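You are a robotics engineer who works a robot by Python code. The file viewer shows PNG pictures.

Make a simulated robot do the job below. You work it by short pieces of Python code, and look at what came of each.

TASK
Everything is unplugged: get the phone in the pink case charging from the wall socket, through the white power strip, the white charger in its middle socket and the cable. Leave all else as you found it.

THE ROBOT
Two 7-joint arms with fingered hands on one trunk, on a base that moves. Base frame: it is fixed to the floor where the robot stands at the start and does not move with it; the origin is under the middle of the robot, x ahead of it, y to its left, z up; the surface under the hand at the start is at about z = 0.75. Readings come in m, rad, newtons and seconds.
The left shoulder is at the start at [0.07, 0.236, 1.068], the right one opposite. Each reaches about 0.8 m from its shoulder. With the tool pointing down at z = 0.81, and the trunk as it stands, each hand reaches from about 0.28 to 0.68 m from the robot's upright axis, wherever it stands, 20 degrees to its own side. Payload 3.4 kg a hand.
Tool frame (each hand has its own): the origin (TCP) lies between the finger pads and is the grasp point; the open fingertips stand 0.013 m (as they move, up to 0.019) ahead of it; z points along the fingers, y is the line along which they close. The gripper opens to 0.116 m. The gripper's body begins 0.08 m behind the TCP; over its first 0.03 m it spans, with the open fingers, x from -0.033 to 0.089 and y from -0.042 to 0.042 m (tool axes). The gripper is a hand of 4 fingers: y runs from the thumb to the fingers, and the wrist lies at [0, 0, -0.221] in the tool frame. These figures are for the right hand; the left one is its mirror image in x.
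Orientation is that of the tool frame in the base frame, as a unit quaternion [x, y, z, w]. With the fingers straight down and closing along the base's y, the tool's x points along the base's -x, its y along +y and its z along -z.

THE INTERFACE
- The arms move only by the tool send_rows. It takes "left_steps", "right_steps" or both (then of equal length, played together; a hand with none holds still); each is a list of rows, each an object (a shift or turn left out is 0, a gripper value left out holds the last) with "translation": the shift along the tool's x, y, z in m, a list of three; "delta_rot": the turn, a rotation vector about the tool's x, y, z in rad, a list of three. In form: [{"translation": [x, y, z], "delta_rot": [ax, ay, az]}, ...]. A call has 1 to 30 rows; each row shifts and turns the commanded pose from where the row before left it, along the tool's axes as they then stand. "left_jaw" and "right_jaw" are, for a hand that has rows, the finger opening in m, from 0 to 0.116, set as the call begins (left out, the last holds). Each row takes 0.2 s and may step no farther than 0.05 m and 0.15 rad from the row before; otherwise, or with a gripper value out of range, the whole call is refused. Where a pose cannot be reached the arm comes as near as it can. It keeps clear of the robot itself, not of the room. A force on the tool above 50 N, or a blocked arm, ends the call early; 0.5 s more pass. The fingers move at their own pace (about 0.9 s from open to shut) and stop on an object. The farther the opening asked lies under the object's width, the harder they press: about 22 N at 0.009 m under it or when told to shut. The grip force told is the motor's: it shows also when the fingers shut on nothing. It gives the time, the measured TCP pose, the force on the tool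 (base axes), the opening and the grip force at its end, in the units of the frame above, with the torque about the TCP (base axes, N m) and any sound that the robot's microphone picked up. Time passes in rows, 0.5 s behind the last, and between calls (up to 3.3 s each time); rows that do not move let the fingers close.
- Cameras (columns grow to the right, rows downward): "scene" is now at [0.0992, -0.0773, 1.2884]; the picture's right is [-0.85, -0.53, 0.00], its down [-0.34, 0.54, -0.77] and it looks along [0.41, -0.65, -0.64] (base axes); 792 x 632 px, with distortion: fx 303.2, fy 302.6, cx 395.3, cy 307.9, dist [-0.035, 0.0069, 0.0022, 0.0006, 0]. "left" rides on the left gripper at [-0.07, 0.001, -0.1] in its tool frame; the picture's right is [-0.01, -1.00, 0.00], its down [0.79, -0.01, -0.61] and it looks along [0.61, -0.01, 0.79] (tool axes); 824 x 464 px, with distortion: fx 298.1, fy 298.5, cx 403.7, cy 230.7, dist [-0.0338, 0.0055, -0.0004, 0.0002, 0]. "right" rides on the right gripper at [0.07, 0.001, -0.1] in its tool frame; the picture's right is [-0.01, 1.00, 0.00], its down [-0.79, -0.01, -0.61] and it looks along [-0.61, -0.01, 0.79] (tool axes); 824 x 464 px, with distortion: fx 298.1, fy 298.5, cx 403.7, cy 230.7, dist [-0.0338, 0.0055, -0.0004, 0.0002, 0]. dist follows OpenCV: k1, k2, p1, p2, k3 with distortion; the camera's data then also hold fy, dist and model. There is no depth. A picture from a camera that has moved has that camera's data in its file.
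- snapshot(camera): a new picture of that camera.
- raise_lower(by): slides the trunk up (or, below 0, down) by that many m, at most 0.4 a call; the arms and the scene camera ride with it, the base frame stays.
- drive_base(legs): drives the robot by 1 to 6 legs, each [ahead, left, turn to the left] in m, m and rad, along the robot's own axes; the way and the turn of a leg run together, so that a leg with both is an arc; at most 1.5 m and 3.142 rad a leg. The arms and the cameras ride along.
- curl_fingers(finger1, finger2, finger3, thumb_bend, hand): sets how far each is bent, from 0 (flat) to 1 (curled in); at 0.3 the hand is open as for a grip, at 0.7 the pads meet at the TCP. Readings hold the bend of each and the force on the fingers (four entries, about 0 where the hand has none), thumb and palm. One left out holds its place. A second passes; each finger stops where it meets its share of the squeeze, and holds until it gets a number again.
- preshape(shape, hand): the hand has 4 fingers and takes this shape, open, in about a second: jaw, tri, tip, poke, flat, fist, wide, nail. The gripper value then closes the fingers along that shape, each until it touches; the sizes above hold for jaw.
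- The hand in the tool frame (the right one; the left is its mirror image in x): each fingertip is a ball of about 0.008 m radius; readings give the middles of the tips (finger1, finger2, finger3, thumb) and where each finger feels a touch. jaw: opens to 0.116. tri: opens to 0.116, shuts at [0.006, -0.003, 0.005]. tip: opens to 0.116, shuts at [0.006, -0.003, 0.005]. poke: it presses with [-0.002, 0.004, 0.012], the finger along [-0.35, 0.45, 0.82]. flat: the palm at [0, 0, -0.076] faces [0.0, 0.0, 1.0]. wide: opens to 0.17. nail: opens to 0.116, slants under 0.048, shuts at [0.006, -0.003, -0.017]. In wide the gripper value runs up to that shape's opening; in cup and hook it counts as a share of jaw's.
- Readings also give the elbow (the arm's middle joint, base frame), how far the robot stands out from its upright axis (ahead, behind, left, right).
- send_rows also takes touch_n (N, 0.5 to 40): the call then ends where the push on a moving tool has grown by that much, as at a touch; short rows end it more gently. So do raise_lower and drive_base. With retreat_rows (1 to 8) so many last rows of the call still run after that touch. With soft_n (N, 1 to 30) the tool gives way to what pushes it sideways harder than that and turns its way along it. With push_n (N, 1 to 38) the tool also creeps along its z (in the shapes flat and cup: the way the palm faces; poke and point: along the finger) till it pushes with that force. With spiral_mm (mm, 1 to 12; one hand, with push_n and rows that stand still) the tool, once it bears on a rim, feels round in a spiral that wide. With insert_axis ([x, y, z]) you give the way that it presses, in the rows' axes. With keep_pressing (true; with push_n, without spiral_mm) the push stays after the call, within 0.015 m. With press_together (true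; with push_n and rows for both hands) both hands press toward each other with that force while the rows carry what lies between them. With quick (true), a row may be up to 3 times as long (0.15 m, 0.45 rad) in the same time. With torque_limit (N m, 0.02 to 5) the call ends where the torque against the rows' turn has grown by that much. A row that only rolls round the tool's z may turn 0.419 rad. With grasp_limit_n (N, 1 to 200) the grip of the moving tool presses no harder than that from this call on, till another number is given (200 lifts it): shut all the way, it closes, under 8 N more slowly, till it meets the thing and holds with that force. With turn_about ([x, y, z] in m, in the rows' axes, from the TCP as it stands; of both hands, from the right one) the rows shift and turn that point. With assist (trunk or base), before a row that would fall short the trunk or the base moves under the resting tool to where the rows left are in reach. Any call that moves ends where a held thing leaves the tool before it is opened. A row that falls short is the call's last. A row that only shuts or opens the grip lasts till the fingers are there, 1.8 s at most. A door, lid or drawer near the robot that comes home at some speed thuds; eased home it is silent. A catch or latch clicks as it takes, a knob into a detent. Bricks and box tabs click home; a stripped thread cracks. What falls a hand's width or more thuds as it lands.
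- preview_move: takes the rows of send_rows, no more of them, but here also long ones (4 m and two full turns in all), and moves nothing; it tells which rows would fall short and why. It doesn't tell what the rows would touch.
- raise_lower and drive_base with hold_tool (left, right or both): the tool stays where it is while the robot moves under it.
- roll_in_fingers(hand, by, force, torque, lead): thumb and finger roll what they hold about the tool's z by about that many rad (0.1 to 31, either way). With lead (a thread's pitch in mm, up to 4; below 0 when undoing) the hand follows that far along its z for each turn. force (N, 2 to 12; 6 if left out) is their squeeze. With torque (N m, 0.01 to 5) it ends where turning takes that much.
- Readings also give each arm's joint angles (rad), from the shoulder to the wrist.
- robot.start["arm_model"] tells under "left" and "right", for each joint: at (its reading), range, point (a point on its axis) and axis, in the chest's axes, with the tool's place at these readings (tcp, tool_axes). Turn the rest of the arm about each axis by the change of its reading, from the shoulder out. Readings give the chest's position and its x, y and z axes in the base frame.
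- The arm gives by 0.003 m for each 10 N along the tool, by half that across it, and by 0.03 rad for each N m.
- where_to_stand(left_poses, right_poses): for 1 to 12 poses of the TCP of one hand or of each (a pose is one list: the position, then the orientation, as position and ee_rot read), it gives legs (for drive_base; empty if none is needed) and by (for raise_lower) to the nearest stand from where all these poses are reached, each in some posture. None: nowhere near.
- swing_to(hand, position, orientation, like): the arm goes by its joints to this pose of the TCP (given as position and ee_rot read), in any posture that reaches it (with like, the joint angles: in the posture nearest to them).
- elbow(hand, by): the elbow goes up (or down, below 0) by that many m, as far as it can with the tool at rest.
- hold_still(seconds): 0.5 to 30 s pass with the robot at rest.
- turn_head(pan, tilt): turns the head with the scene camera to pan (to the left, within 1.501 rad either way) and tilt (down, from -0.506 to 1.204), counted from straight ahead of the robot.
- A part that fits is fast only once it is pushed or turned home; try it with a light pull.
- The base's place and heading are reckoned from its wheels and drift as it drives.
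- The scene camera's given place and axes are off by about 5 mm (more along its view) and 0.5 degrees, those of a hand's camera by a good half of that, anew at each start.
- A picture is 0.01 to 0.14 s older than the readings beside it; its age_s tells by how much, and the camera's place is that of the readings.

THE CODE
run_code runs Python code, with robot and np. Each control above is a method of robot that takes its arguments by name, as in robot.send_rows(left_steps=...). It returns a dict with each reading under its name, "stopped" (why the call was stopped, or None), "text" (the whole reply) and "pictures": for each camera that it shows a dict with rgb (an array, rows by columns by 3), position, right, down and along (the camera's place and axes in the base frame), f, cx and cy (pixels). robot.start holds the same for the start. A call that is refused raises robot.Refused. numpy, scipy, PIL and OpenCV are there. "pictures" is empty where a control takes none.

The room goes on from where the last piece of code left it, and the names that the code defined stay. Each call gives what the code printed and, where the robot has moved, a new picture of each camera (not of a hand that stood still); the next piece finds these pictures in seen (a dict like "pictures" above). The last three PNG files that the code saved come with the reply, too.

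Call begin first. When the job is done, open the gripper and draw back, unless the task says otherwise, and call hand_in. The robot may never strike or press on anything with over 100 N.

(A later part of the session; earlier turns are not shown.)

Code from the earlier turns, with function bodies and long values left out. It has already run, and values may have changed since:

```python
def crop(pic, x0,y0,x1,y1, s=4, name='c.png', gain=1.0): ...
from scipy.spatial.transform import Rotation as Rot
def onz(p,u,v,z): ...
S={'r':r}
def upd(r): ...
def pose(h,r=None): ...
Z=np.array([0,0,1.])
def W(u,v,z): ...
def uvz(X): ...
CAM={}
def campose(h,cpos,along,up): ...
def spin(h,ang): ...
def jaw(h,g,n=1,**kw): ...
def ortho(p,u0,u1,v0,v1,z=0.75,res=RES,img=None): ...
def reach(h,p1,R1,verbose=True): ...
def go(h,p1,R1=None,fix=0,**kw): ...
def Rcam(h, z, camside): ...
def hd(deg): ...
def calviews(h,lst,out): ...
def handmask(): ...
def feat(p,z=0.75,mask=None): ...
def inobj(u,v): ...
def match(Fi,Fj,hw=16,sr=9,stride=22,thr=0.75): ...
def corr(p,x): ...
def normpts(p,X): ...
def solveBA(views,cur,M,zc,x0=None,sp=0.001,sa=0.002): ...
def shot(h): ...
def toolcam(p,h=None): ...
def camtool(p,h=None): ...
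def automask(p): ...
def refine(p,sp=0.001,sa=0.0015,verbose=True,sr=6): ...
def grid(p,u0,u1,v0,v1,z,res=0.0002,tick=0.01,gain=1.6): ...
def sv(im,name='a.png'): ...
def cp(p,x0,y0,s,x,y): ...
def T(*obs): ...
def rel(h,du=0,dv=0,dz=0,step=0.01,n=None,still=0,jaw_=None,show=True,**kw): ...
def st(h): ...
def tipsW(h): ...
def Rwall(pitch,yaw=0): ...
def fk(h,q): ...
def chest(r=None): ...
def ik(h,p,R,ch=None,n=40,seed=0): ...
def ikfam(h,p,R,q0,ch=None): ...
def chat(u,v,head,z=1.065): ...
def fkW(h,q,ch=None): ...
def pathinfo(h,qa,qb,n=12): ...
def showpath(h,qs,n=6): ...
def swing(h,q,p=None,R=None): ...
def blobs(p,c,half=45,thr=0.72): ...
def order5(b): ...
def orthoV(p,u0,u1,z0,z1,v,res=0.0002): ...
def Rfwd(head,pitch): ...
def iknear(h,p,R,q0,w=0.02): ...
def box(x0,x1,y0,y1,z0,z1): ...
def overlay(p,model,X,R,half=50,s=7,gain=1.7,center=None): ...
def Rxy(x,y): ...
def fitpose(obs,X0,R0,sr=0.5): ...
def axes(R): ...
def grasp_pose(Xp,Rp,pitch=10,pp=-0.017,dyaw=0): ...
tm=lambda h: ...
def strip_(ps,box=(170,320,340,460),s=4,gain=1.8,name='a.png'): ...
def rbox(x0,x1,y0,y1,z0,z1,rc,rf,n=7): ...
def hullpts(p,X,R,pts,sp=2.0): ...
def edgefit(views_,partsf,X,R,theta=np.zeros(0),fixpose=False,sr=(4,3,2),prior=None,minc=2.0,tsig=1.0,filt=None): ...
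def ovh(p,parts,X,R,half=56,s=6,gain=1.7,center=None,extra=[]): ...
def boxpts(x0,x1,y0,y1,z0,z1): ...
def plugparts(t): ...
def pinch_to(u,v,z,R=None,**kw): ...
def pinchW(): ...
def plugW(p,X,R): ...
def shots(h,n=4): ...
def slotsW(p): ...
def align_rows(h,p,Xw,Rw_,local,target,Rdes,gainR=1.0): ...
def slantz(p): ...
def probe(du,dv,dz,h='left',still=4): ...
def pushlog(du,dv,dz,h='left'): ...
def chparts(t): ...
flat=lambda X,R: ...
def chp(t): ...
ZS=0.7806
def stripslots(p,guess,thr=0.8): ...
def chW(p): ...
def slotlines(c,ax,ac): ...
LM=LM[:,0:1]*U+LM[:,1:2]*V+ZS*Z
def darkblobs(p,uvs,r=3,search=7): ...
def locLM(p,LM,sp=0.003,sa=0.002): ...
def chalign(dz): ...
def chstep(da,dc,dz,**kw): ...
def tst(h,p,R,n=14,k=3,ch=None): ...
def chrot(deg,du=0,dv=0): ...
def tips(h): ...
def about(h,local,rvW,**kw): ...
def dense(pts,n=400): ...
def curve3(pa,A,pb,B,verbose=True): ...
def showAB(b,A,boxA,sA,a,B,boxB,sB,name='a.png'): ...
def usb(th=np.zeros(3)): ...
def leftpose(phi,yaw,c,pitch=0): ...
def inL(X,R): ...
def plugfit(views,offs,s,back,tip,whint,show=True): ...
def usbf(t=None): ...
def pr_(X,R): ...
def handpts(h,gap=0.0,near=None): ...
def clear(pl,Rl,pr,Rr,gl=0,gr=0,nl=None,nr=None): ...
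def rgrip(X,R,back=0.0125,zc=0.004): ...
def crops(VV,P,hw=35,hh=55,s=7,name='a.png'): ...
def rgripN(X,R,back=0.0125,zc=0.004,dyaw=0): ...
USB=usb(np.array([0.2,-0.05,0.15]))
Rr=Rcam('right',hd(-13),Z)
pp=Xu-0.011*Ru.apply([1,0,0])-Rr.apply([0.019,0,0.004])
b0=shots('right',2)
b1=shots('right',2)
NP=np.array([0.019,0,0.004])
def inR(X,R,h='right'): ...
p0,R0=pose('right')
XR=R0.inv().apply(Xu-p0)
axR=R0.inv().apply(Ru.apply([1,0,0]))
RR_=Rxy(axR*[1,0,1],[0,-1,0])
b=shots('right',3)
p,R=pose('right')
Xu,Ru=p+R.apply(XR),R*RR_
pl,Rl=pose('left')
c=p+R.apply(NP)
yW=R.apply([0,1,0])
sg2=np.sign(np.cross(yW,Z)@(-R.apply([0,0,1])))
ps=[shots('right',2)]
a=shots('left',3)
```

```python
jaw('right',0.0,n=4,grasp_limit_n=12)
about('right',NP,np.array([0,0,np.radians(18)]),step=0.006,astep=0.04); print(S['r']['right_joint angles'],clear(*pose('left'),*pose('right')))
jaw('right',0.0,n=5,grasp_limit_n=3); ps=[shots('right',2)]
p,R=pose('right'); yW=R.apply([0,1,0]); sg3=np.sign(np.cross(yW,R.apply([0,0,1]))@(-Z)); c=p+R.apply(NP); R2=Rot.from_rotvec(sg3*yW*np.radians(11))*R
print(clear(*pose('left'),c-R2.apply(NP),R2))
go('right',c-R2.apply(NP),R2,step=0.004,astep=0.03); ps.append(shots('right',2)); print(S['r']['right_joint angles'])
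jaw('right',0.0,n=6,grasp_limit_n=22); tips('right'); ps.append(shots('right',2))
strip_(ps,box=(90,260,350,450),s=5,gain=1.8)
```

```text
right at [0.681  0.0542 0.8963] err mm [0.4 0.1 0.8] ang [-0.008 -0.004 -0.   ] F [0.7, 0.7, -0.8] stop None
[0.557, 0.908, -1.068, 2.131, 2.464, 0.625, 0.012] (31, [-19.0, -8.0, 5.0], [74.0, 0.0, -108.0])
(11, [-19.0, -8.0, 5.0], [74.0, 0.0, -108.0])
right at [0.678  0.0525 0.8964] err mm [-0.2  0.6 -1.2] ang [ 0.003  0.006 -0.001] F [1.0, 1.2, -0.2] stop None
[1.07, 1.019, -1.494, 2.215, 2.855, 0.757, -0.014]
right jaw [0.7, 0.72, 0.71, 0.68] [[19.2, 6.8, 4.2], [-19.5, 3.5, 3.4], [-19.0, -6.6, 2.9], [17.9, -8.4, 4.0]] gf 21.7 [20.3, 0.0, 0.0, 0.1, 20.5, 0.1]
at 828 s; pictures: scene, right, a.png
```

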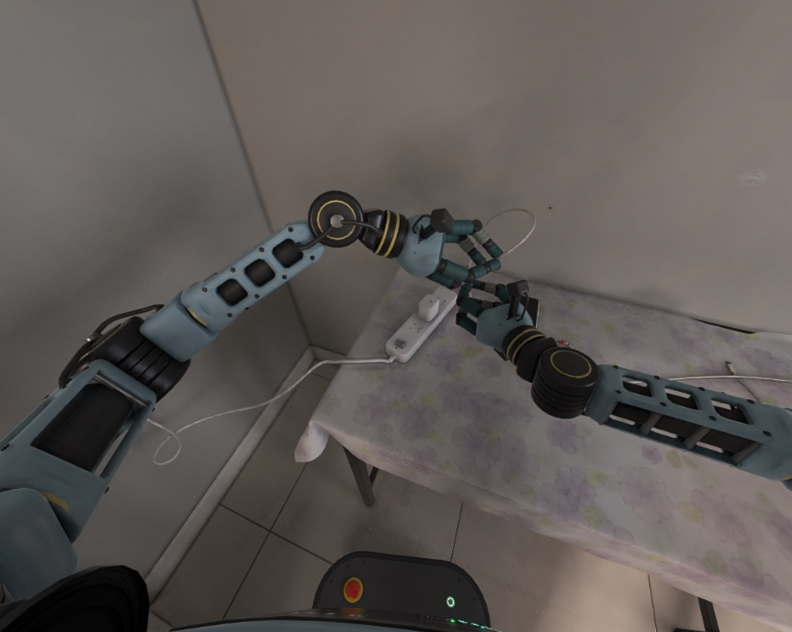

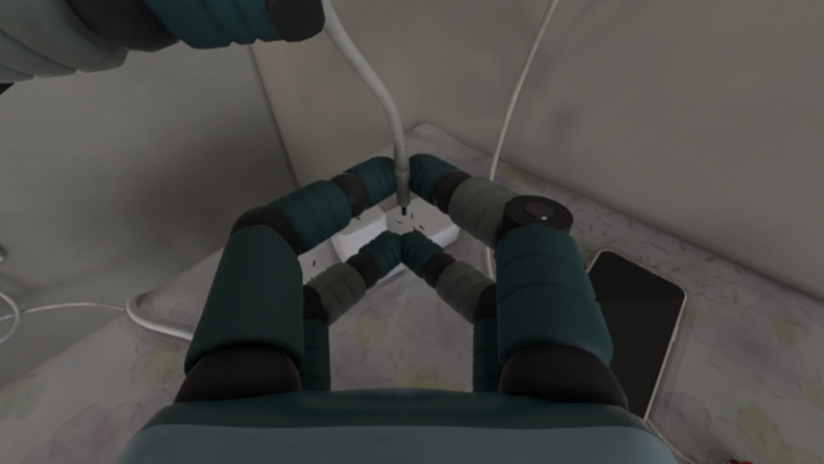

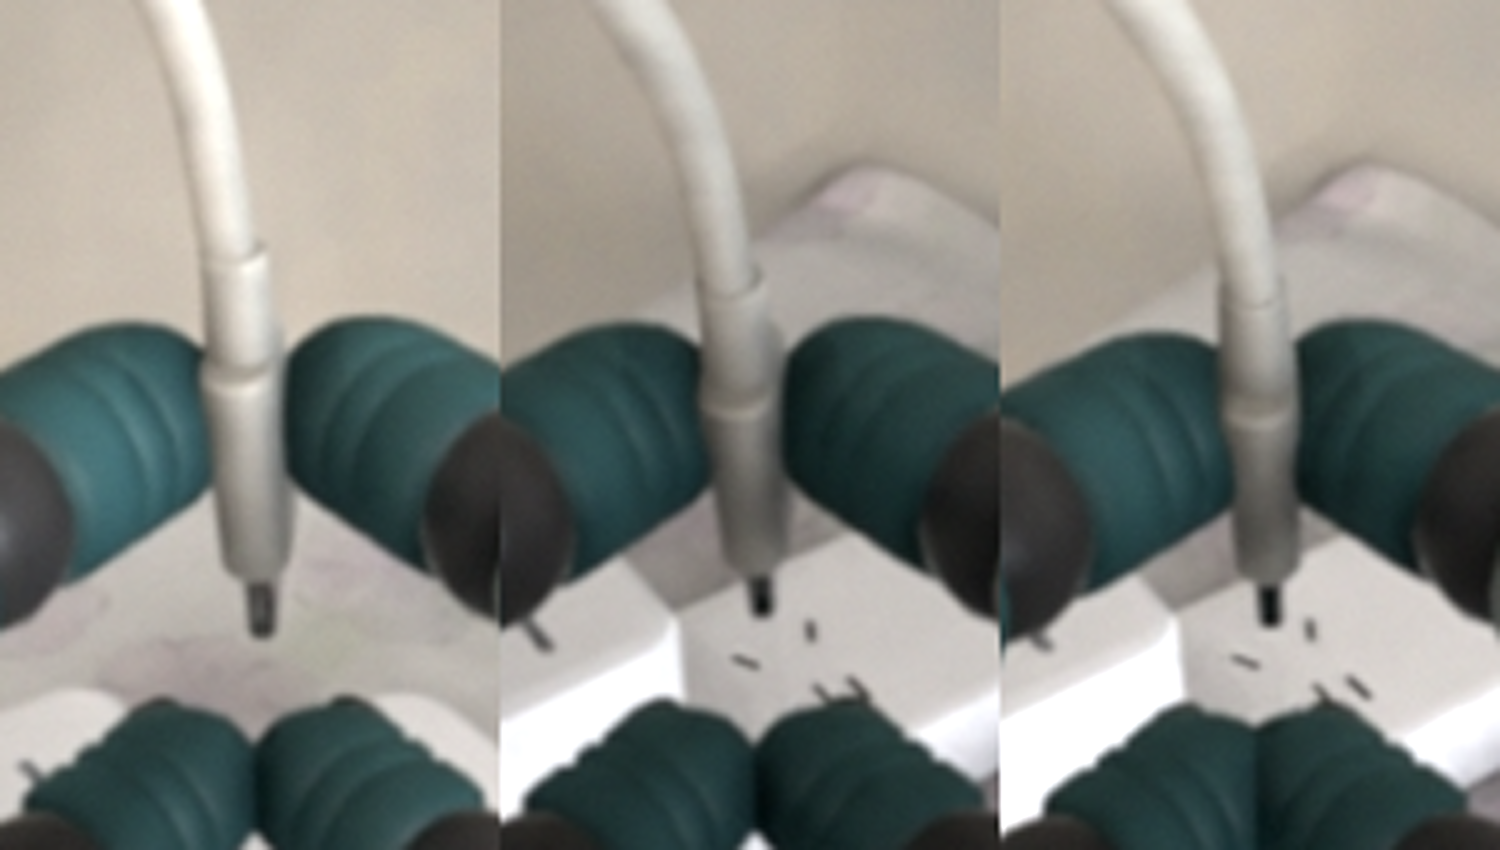

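```python
ps=[shots('right',2)]
p,R=pose('right'); pl,Rl=pose('left')
go('left',pl+0.012*R.apply([0,0,1])+0.003*Z,Rl,step=0.004)
print(clear(*pose('left'),*pose('right'),gl=0.02))
jaw('left',0.02,n=4)
upd(robot.send_rows(left_steps=[{'translation':[0,0,-0.01]}]*9+[{}])); ps.append(shots('right',2))
for i in range(3): upd(robot.curl_fingers(finger2=0.1,finger3=0.1,hand='right'))
tips('right'); ps.append(shots('right',2))
strip_(ps,box=(90,260,350,450),s=5,gain=1.8)
```

```text
left at [0.6446 0.0486 1.0005] err mm [-0.7 -0.2  2.1] ang [ 0.001 -0.002  0.   ] F [-1.2, -0.8, 1.2] stop None
(16, [-19.0, -18.0, 5.0], [74.0, 0.0, -108.0])
right fingers [0.71, 0.18, 0.16, 0.68] [[19.2, 6.8, 4.2], [-19.5, 78.2, -1.4], [-19.5, -79.0, -3.3], [18.5, -8.4, 4.3]] gf 19.7 [19.9, 0.0, 0.0, 0.0, 19.8, 0.0]
at 840 s; pictures: scene, right, left, a.png
```

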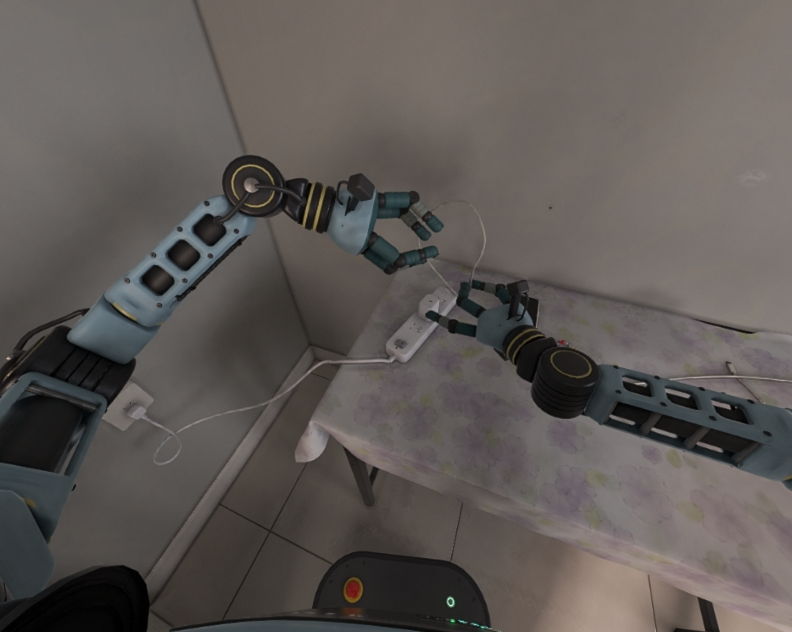

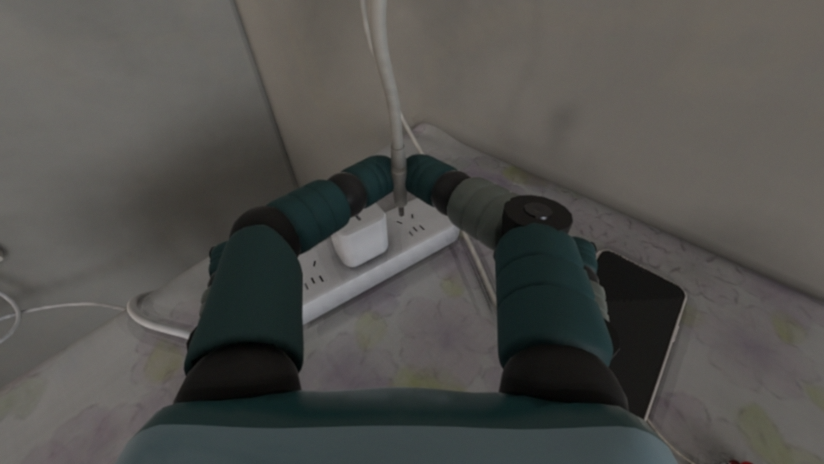

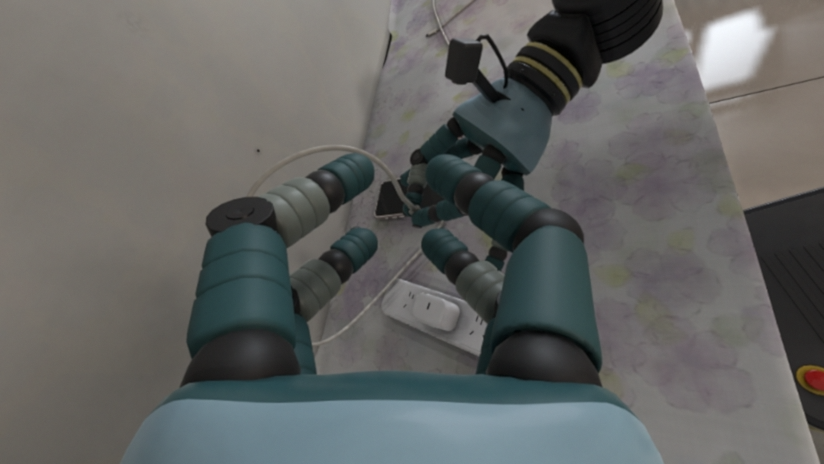

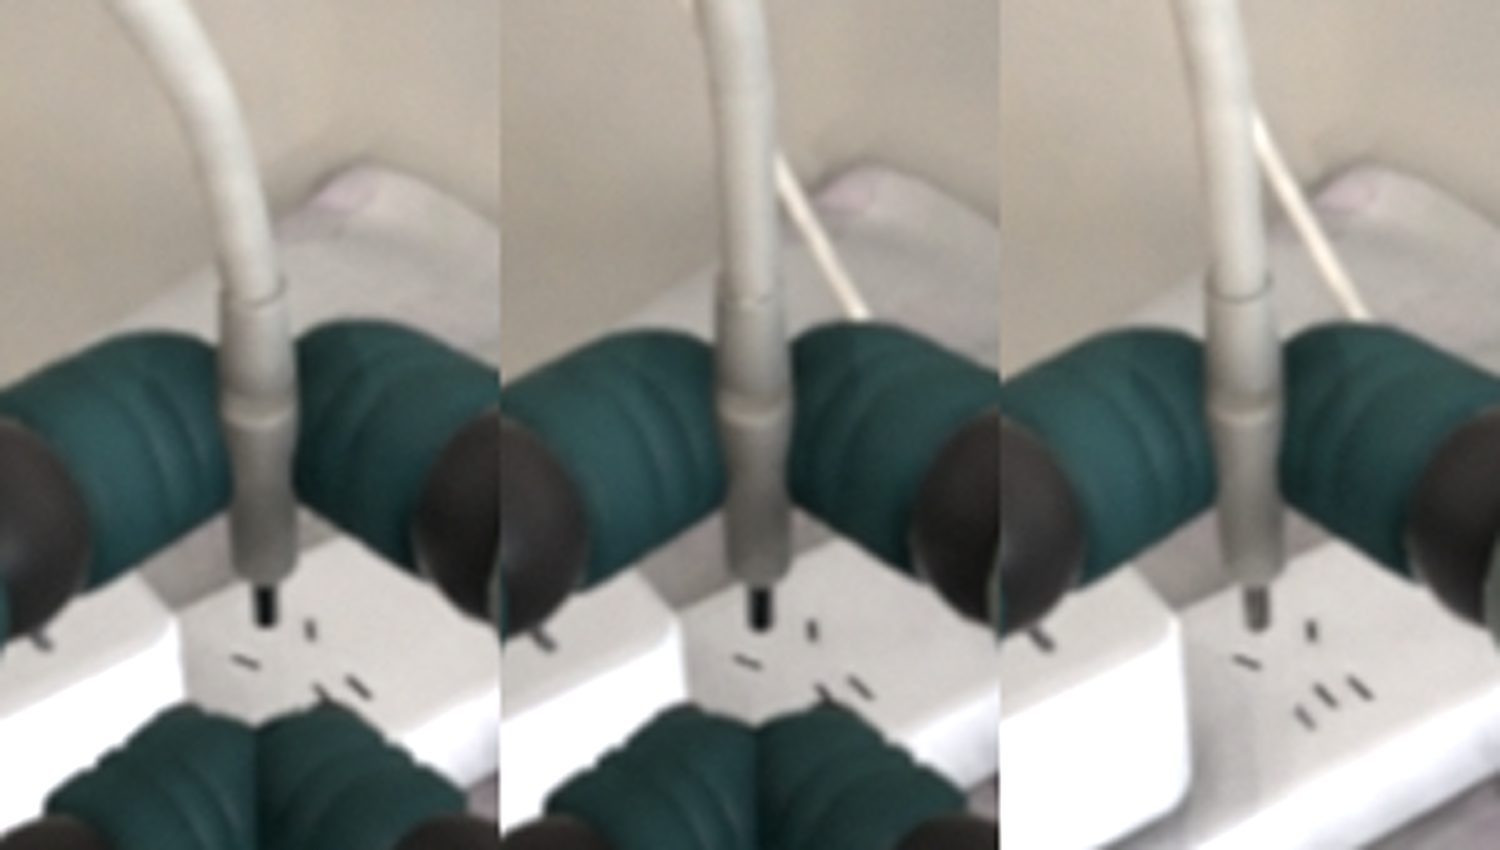

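```python
pl,Rl=pose('left')
go('left',W(0.56,0.27,0.97),Rcam('left',hd(-55)*np.cos(0.44)-Z*np.sin(0.44),Z),step=0.02,astep=0.1)
zo=hd(-55)*np.cos(0.44)-Z*np.sin(0.44)
go('left',W(0.56,0.27,0.97),Rcam('left',zo,hd(35)),astep=0.14)
jaw('left',0.0,n=1,grasp_limit_n=10)
Ro=Rcam('left',zo,-Z); go('left',W(0.58,0.26,0.94),Ro,astep=0.14); print(S['r']['left_joint angles'])
q0=np.array(S['r']['right_joint angles'])
z=hd(73)*np.cos(np.radians(20))-Z*np.sin(np.radians(20)); RI=Rcam('right',z,Z); PI=W(0.705,0.10,0.885)
q1=iknear('right',PI,RI,[0.8,0.7,-1.0,1.6,1.6,-0.45,0.9]); showpath('right',[q0,q1],n=6)
```

```text
left at [0.5587 0.2705 0.97  ] err mm [-1.3  0.5  0. ] ang [0.003 0.    0.002] F [-0.1, 0.9, -0.5] stop None
left at [0.5622 0.2702 0.9692] err mm [ 2.2  0.2 -0.8] ang [ 0.002  0.003 -0.002] F [0.8, 0.0, 0.3] stop None
left at [0.5799 0.2601 0.9411] err mm [-0.1  0.1  1.1] ang [-0.003 -0.     0.002] F [0.5, -0.8, -0.7] stop None
[1.089, 1.253, -1.114, 1.948, -0.902, 0.728, 0.649]
ik [ 0.85  0.8  -0.97  1.74  1.62 -0.53  1.03] err 0.0 margin 0.78
[0.68 0.05 0.9 ] z [ 0.75  0.64 -0.18] cam [0.14 0.12 0.98] elb [ 0.46 -0.38  0.99] wr [ 0.51 -0.09  0.94]
[0.68 0.09 0.94] z [ 0.63  0.78 -0.01] cam [ 0.04 -0.02  1.  ] elb [ 0.46 -0.37  0.98] wr [ 0.54 -0.08  0.94]
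[0.67 0.11 0.96] z [0.47 0.88 0.06] cam [-0.01 -0.06  1.  ] elb [ 0.46 -0.37  0.97] wr [ 0.57 -0.08  0.95]
[0.67 0.13 0.96] z [0.34 0.94 0.01] cam [-0.02 -0.    1.  ] elb [ 0.46 -0.36  0.96] wr [ 0.59 -0.08  0.96]
[0.68 0.12 0.93] z [ 0.27  0.95 -0.14] cam [0.01 0.14 0.99] elb [ 0.46 -0.35  0.95] wr [ 0.62 -0.09  0.96]
[0.71 0.1  0.88] z [ 0.27  0.9  -0.34] cam [0.1  0.33 0.94] elb [ 0.46 -0.34  0.94] wr [ 0.64 -0.1   0.96]
rot 0.9907056292705131
at 850 s; pictures: scene, left
```

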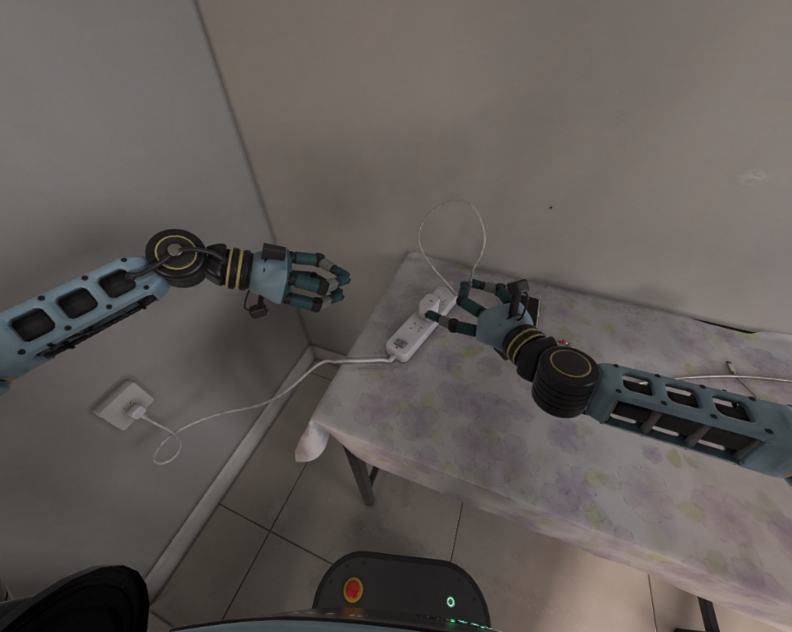

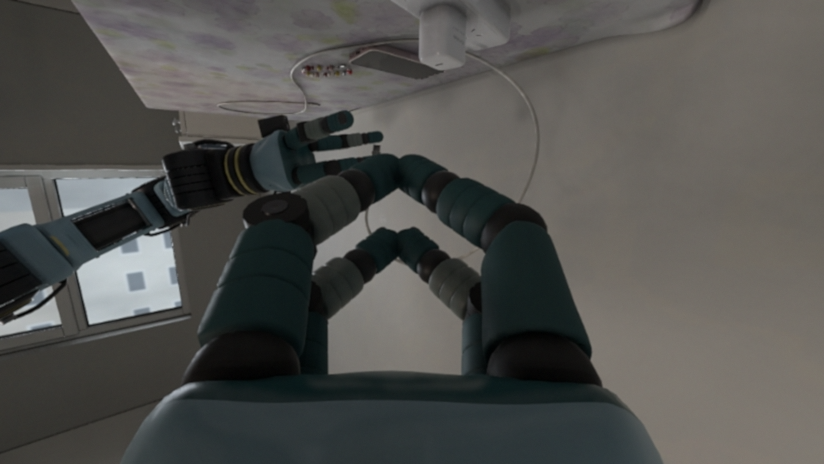

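```python
ps=[]
for f in [0.25,0.5,0.75]:
    swing('right',q0+(q1-q0)*f); print(S['r']['right_finger forces']); ps.append(shot('right'))
    if S['r']['right_finger forces'][0]<5: raise RuntimeError('lost')
swing('right',q1,PI,RI); tips('right'); ps.append(shots('right',2))
strip_(ps,box=(90,260,360,440),s=4,gain=1.8)
```

```text
swing [0.676 0.097 0.948] [1.031, 0.965, -1.379, 2.101, 2.562, 0.447, 0.237] elb [ 0.46 -0.38  0.98] None [ 0.1  0.3 -0.9]
[20.2, 0.0, 0.1, 0.1, 20.2, 0.1]
swing [0.669 0.121 0.962] [0.965, 0.911, -1.243, 1.981, 2.267, 0.122, 0.48] elb [ 0.46 -0.36  0.97] None [ 0.3  0.3 -0.2]
[20.2, 0.0, 0.0, 0.0, 20.2, 0.0]
swing [0.676 0.127 0.939] [0.993, 0.876, -1.208, 1.862, 2.025, -0.145, 0.712] elb [ 0.47 -0.35  0.97] None [-0.4  0.3  0.1]
[20.2, 0.1, 0.0, 0.1, 20.3, 0.0]
swing [0.706 0.1   0.884] [0.831, 0.798, -0.949, 1.738, 1.602, -0.532, 1.031] elb [ 0.46 -0.34  0.94] None [-0.1  0.2  0.4]
right fingers [0.71, 0.17, 0.15, 0.68] [[19.1, 5.5, 4.0], [-19.5, 78.2, -1.4], [-19.2, -80.3, -3.2], [18.5, -8.4, 4.3]] gf 19.9 [20.2, 0.1, 0.0, 0.0, 20.1, 0.0]
at 856 s; pictures: scene, right, a.png
```

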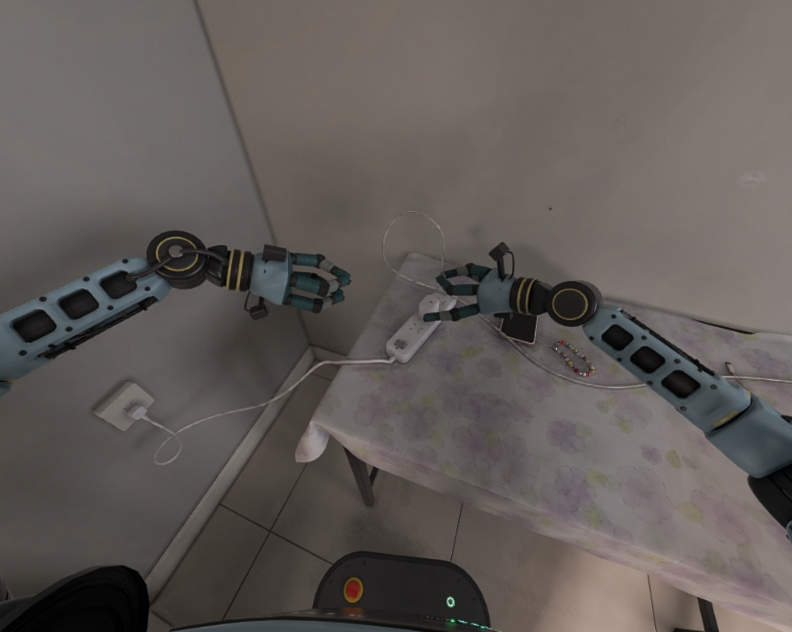

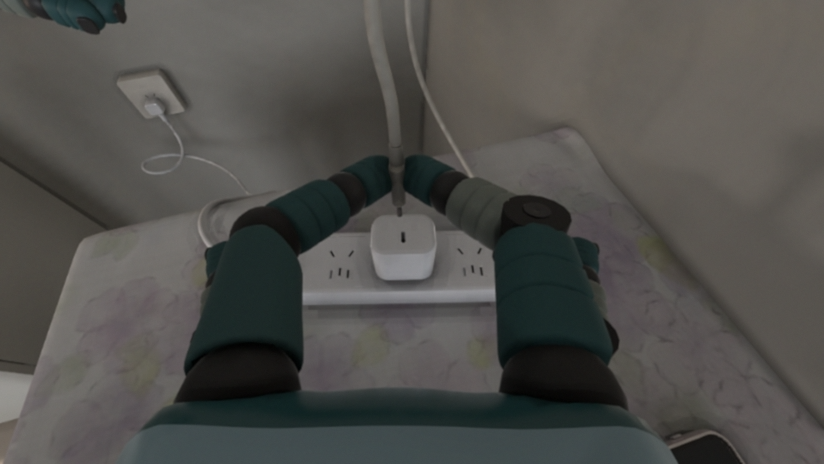

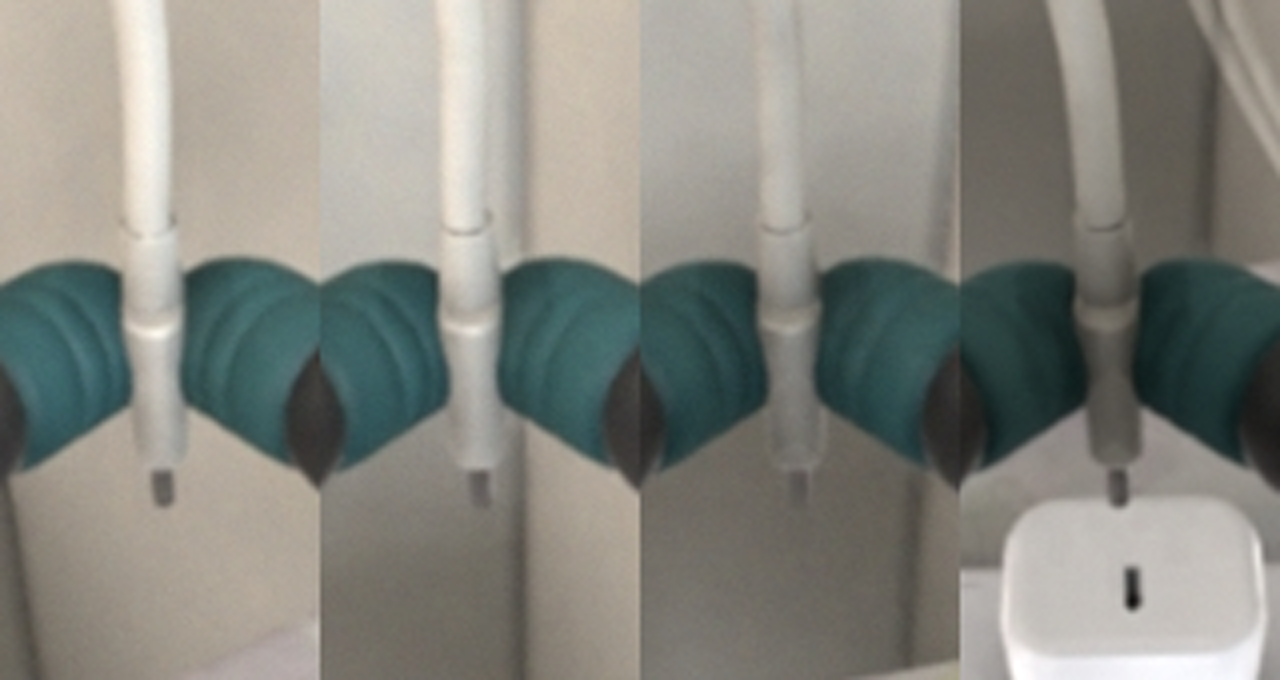

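```python
def obspose(tgt,hh,dist,el,pit,h='left'):
    cpos=tgt-dist*hd(hh)*np.cos(np.radians(el))+dist*Z*np.sin(np.radians(el))
    z=hd(hh)*np.cos(np.radians(pit))-Z*np.sin(np.radians(pit)); R=Rcam(h,z,-Z); return cpos-R.apply(CAM[h][0]),R
p,R=pose('right'); tipg=p+R.apply(NP)-0.016*Z; print(uvz(tipg))
VL=[]
for hh in [-62,-22]:
    po,Ro=obspose(tipg,hh,0.185,2,22); print(uvz(po),clear(po,Ro,p,R,gr=0.15,nr=0.005))
    go('left',po,Ro,step=0.015,astep=0.08); VL.append(shots('left',4)); print(S['r']['left_joint angles'])
b=shots('right',4)
OFF=crops(VL+[b],tipg+0.003*Z,hw=30,hh=40,s=8)
```

```text
[0.7089 0.1099 0.885 ]
[0.6794 0.1617 0.919 ] (33, [19.0, 8.0, 5.0], [19.0, -20.0, -7.0])
left at [0.6785 0.1621 0.9171] err mm [-0.9  0.5 -1.9] ang [ 0.001 -0.006  0.002] F [0.1, -0.1, 0.1] stop None
[1.152, 0.723, -1.182, 1.52, -1.007, 0.759, 0.588]
[0.6531 0.1306 0.919 ] (15, [19.0, 8.0, 5.0], [19.0, -39.0, -30.0])
left at [0.6535 0.129  0.919 ] err mm [ 0.4 -1.6 -0. ] ang [-0.004 -0.002  0.   ] F [0.3, -0.3, 0.3] stop None
[1.049, 0.73, -1.244, 2.117, -2.775, 0.84, 2.503]
[(380, 108), (378, 104), (372, 153)] panel 480
at 861 s; pictures: scene, left, a.png
```

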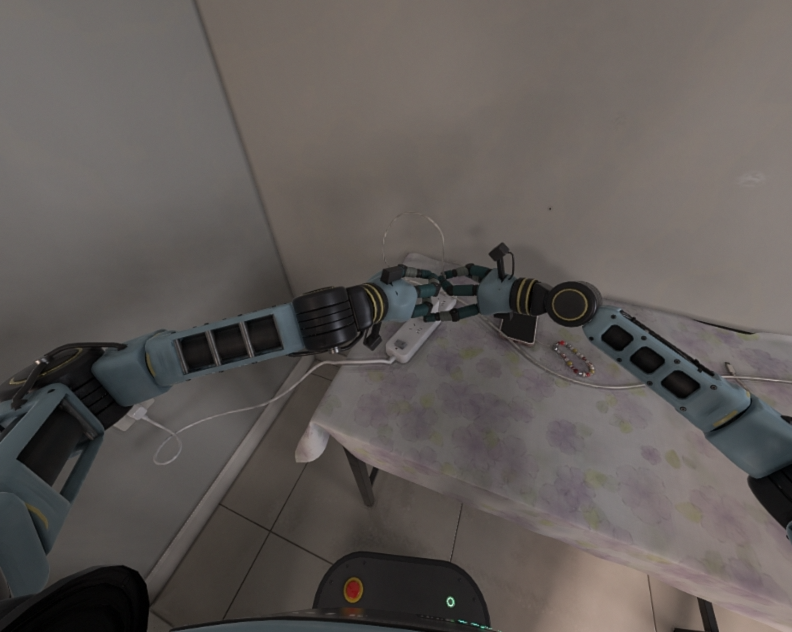

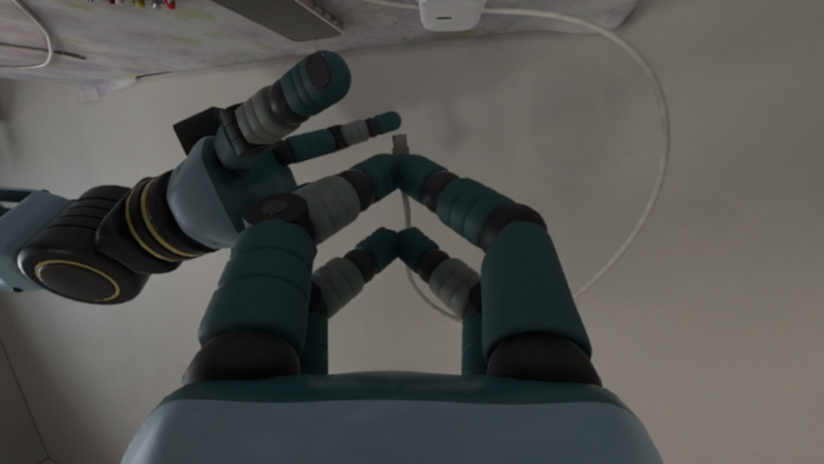

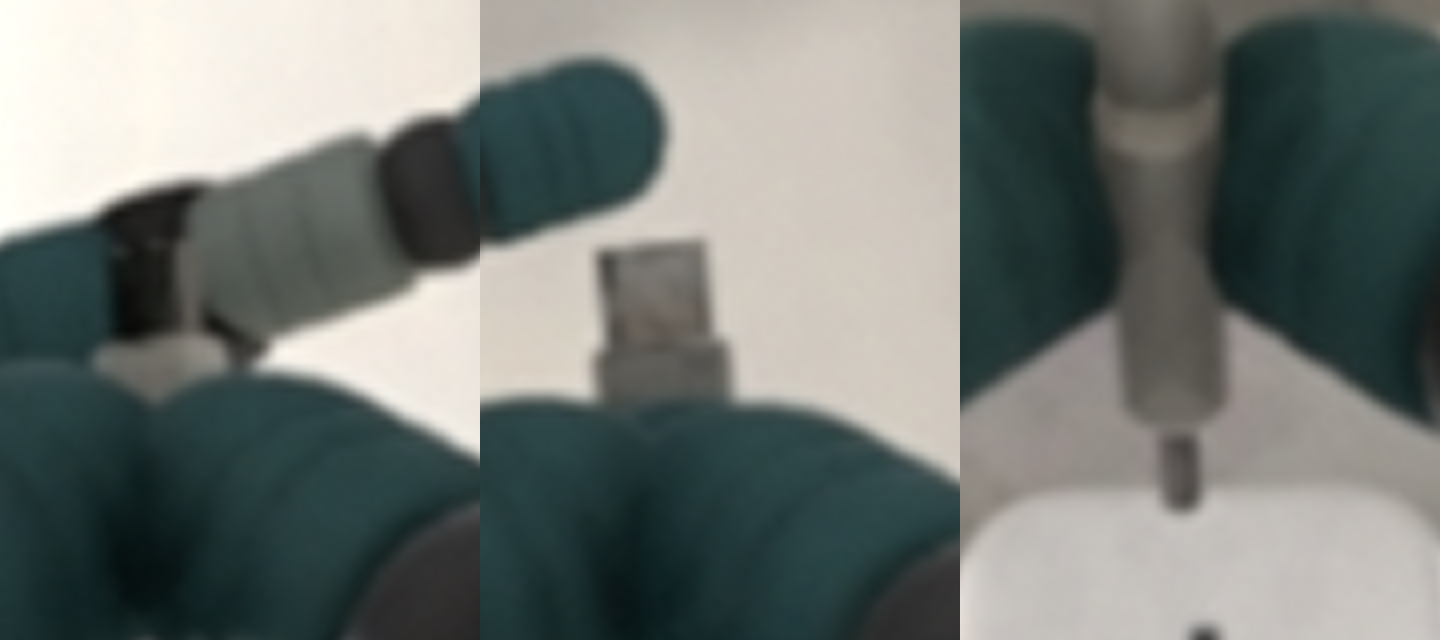

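```python
VL=[]
po,Ro=obspose(tipg,-25,0.20,4,22); print(clear(po,Ro,p,R,gl=0.03,gr=0.15,nr=0.005)); go('left',po,Ro,step=0.01); jaw('left',0.03,n=3); VL.append(shots('left',4))
po,Ro=obspose(tipg,-80,0.19,4,22); print(clear(po,Ro,p,R,gl=0.03,gr=0.15,nr=0.005))
pm,Rm=obspose(tipg,-52,0.20,4,22); go('left',pm,Rm,step=0.015,astep=0.08); VL.append(shots('left',4))
if reach('left',po,Ro): go('left',po,Ro,step=0.015,astep=0.08); VL.append(shots('left',4)); print(S['r']['left_joint angles'])
b=shots('right',4)
OFF=crops(VL+[b],tipg+0.012*Z,hw=26,hh=50,s=7)
```

```text
(19, [19.0, 23.0, 5.0], [19.0, -49.0, -42.0])
left at [0.6399 0.1399 0.9273] err mm [-1.   0.3  0.8] ang [ 0.005  0.007 -0.005] F [0.1, -0.7, -0.5] stop None
(45, [19.0, 23.0, 5.0], [19.0, -20.0, -7.0])
left at [0.6632 0.1674 0.9258] err mm [ 1.3  0.1 -0.7] ang [-0.002 -0.009 -0.002] F [0.2, -0.3, 0.4] stop None
left at [0.6957 0.1733 0.9268] err mm [-0.4  0.5  1. ] ang [-0.003  0.006  0.003] F [0.9, 0.3, -0.8] stop None
[1.286, 0.449, -1.178, 0.941, -0.78, 1.271, 0.183]
[(379, 95), (379, 97), (381, 95), (375, 129)] panel 364
at 867 s; pictures: scene, left, a.png
```

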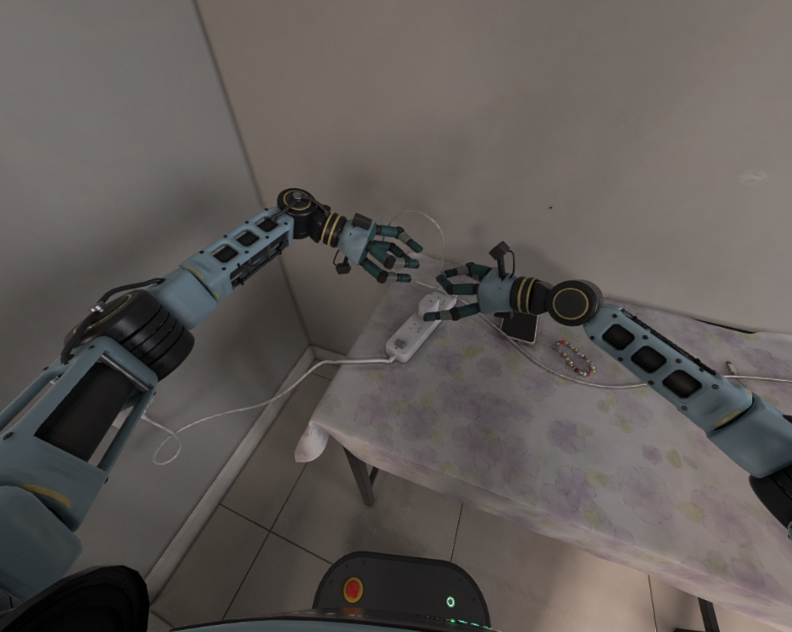

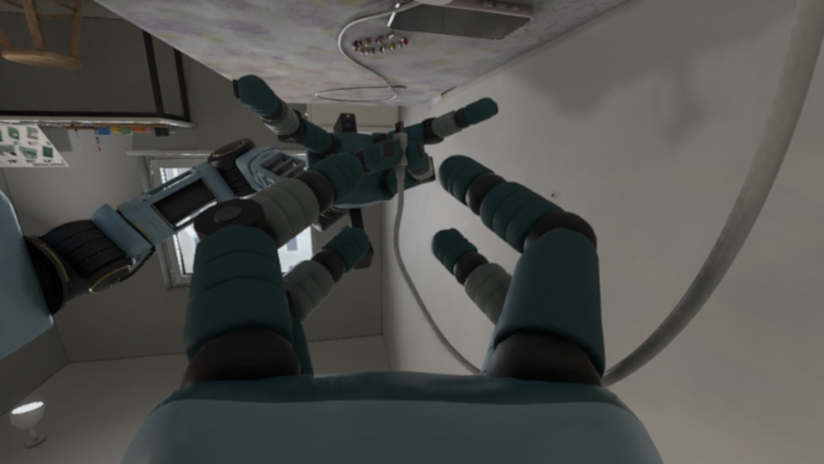

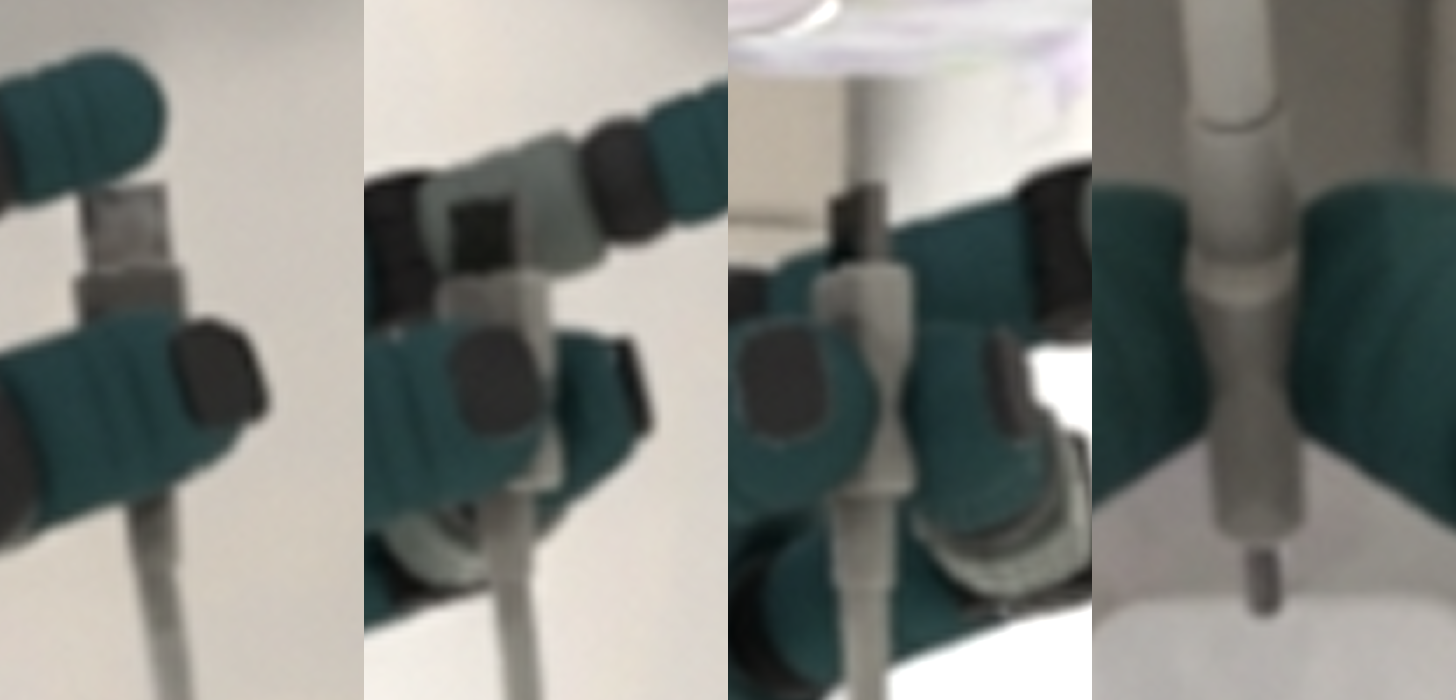

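```python
VV=VL+[b]
Xt=T(*[cp(VL[i],*OFF[i],7,*q) for i,q in enumerate([(123,188),(124,198),(129,190)])])
Xf=T(*[cp(VL[i],*OFF[i],7,*q) for i,q in enumerate([(130,272),(130,278),(136,272)])])
Xs=T(*[cp(VL[i],*OFF[i],7,*q) for i,q in enumerate([(157,570),(148,585),(136,588)])])
ax=(Xt-Xs)/np.linalg.norm(Xt-Xs); print(uvz(ax),np.linalg.norm(Xt-Xs),np.linalg.norm(Xt-Xf))
def cone(x0,x1,r0,r1): 
    t=np.linspace(0,2*np.pi,24,endpoint=False); return np.array([(x,r*np.cos(a),r*np.sin(a)) for x,r in ((x0,r0),(x1,r1)) for a in t])/1000
USB3=USB+[cone(-27.0,-18.9,2.3,2.7)]
Xu=Xt-0.0067*ax; Ru=Rxy(ax,-R.apply([0,1,0])); pr_(Xu,Ru); inR(Xu,Ru)
sv(np.hstack([ovh(v,USB3,Xu,Ru,half=38,s=5,center=Xu-0.008*ax) for v in VV]),'a.png')
```

```text
[704.2 105.7 883. ] [(np.float64(0.0), np.float64(0.6)), (np.float64(-0.1), np.float64(-0.4)), (np.float64(0.0), np.float64(-0.3))]
[704.7 106.1 890. ] [(np.float64(-0.1), np.float64(0.3)), (np.float64(0.1), np.float64(-0.3)), (np.float64(-0.0), np.float64(0.1))]
[704.6 109.4 916.9] [(np.float64(0.1), np.float64(0.9)), (np.float64(-0.1), np.float64(-1.1)), (np.float64(0.1), np.float64(0.2))]
[-0.011  -0.1105 -0.9938] 0.034123077978079265 0.006996731079008396
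[704.3 106.4 889.7] ax [-0.011 -0.11  -0.994] n [-0.957  0.288 -0.021] w [ 0.288  0.951 -0.109]
in tool X [ 6.5 -3.6  3.8] ax [-0.971  0.025  0.236] n [-0.025 -1.     0.003] theta 76.4
at 867 s; pictures: a.png
```

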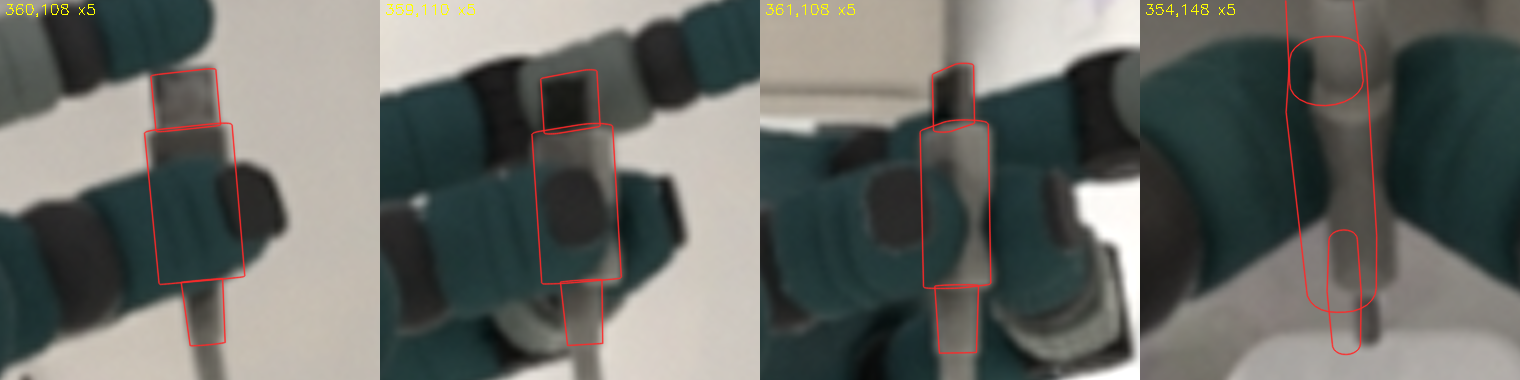

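```python
print(np.round(uvz(np.array(LM))*1000,1).tolist())
def darkblob(p,xy,r=9,thr=0.5):
    x,y=int(round(xy[0])),int(round(xy[1])); g=p['rgb'][y-r:y+r+1,x-r:x+r+1].astype(np.float32).mean(2); bg=np.percentile(g,75); w=np.clip(bg-g-0.25*(bg-g.min()),0,None)
    yy,xx=np.mgrid[y-r:y+r+1,x-r:x+r+1]; c=np.array([(w*xx).sum(),(w*yy).sum()])/w.sum(); d=np.stack([xx-c[0],yy-c[1]]); C=np.einsum('iab,jab,ab->ij',d,d,w)/w.sum(); return c,C
c,C=darkblob(b,(403,237)); Pp=onz(b,*c,0.8226); print(c,uvz(Pp))
L1=[onz(b,*darkblob(b,q,r=5)[0],ZS) for q in [(332,254),(351,254),(460,251),(479,251)]]
print(np.round(uvz(np.array(L1))*1000,1)); d=uvz(L1[2]+L1[3]-L1[0]-L1[1]); print('strip heading',np.degrees(np.arctan2(d[1],d[0])))
crop(b,300,200,510,310,6,'a.png',1.7)
```

```text
[[767.1, 110.9, 780.6], [759.0, 95.3, 780.6], [753.9, 99.7, 780.6], [753.2, 116.8, 780.6], [747.3, 100.5, 780.6], [719.4, 131.7, 780.6], [711.3, 116.2, 780.6], [706.2, 120.6, 780.6], [705.5, 137.9, 780.6], [699.8, 121.5, 780.6], [674.5, 151.4, 780.6], [666.4, 135.9, 780.6], [661.3, 140.3, 780.6], [660.6, 157.5, 780.6], [654.6, 140.9, 780.6]]
[402.3548 236.5634] [0.7132 0.1283 0.8226]
[[662.2 155.5 780.6]
 [676.6 151.3 780.6]
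 [759.2 127.5 780.6]
 [773.7 123.1 780.6]]
strip heading -16.12294786510297
at 867 s; pictures: a.png
```

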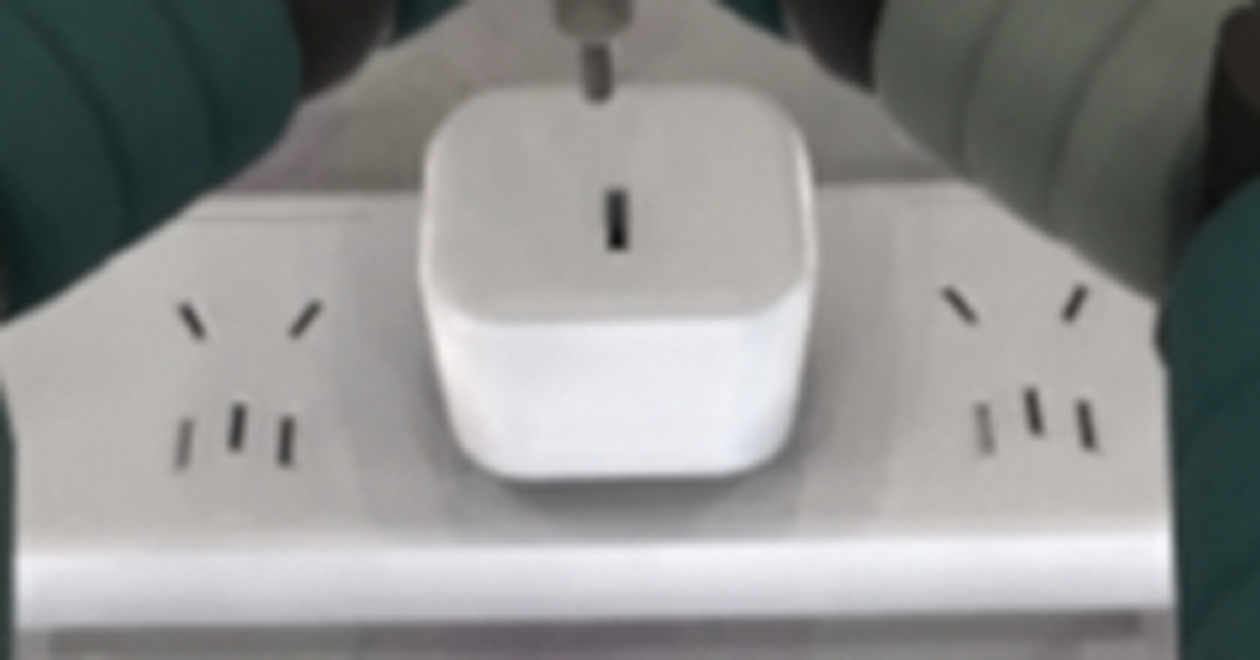

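```python
upd(robot.send_rows(left_steps=[{'translation':[0,0,-0.012]}]*3))
pm,Rm=obspose(tipg,-50,0.25,4,22); go('left',pm,Rm,step=0.015,astep=0.08)
axT=np.array([-0.971,0.028,0.236]); axT/=np.linalg.norm(axT); RuT=Rxy(axT,[0,-1,0]); TIP=np.array([0,-0.0018,0.0054])
AX2=hd(-16.1); AC2=hd(73.9)
RI=Rxy(-Z,-AX2)*RuT.inv(); print(uvz(RI.apply([0,0,1])),uvz(RI.apply([1,0,0])))
go('right',Pp+0.035*Z-RI.apply(TIP),RI,step=0.005,astep=0.03)
go('right',Pp+0.012*Z-RI.apply(TIP),RI,step=0.005,astep=0.03,touch_n=3); print(S['r']['right_joint angles']); print(tipsW('right'))
po,Ro=obspose(Pp+0.004*Z,-36,0.19,10,26); print(uvz(po),clear(po,Ro,*pose('right'),gl=0.03,gr=0.15,nr=0.005))
go('left',po,Ro,step=0.012,astep=0.08); print(S['r']['left_joint angles'])
a=shots('left',4); b=shots('right',4); OFF=crops([a,b],Pp+0.007*Z,hw=36,hh=40,s=9)
```

```text
left at [0.6283 0.2041 0.9293] err mm [ 0.5  0.3 -0.7] ang [ 0.     0.005 -0.001] F [0.8, 0.8, -0.1] stop None
[ 0.2631  0.9354 -0.2361] [0.0916 0.2194 0.9713]
right at [0.7131 0.1221 0.8599] err mm [-0.4 -0.7  1.1] ang [-0.    -0.002  0.002] F [-0.5, 0.0, -0.6] stop None
right at [0.7144 0.1232 0.8341] err mm [ 0.8  0.4 -1.7] ang [-0.002 -0.001  0.   ] F [0.2, -0.1, 0.3] stop None
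[0.667, 0.623, -0.85, 1.546, 1.813, -0.489, 0.621]
[[722.5 129.6 851.5]
 [787.3  95.7 813.3]
 [634.7 138.4 818.4]
 [709.2 133.6 851.3]]
[0.6635 0.1623 0.8784] (22, [19.0, 23.0, 5.0], [19.0, -39.0, -30.0])
left at [0.6627 0.1631 0.8794] err mm [-0.8  0.8  1. ] ang [-0.004 -0.005  0.001] F [-0.2, -0.6, -0.5] stop None
[1.285, 0.873, -1.518, 1.934, -2.222, 0.401, 2.039]
[(373, 78), (363, 179)] panel 648
at 876 s; pictures: scene, right, left, a.png
```

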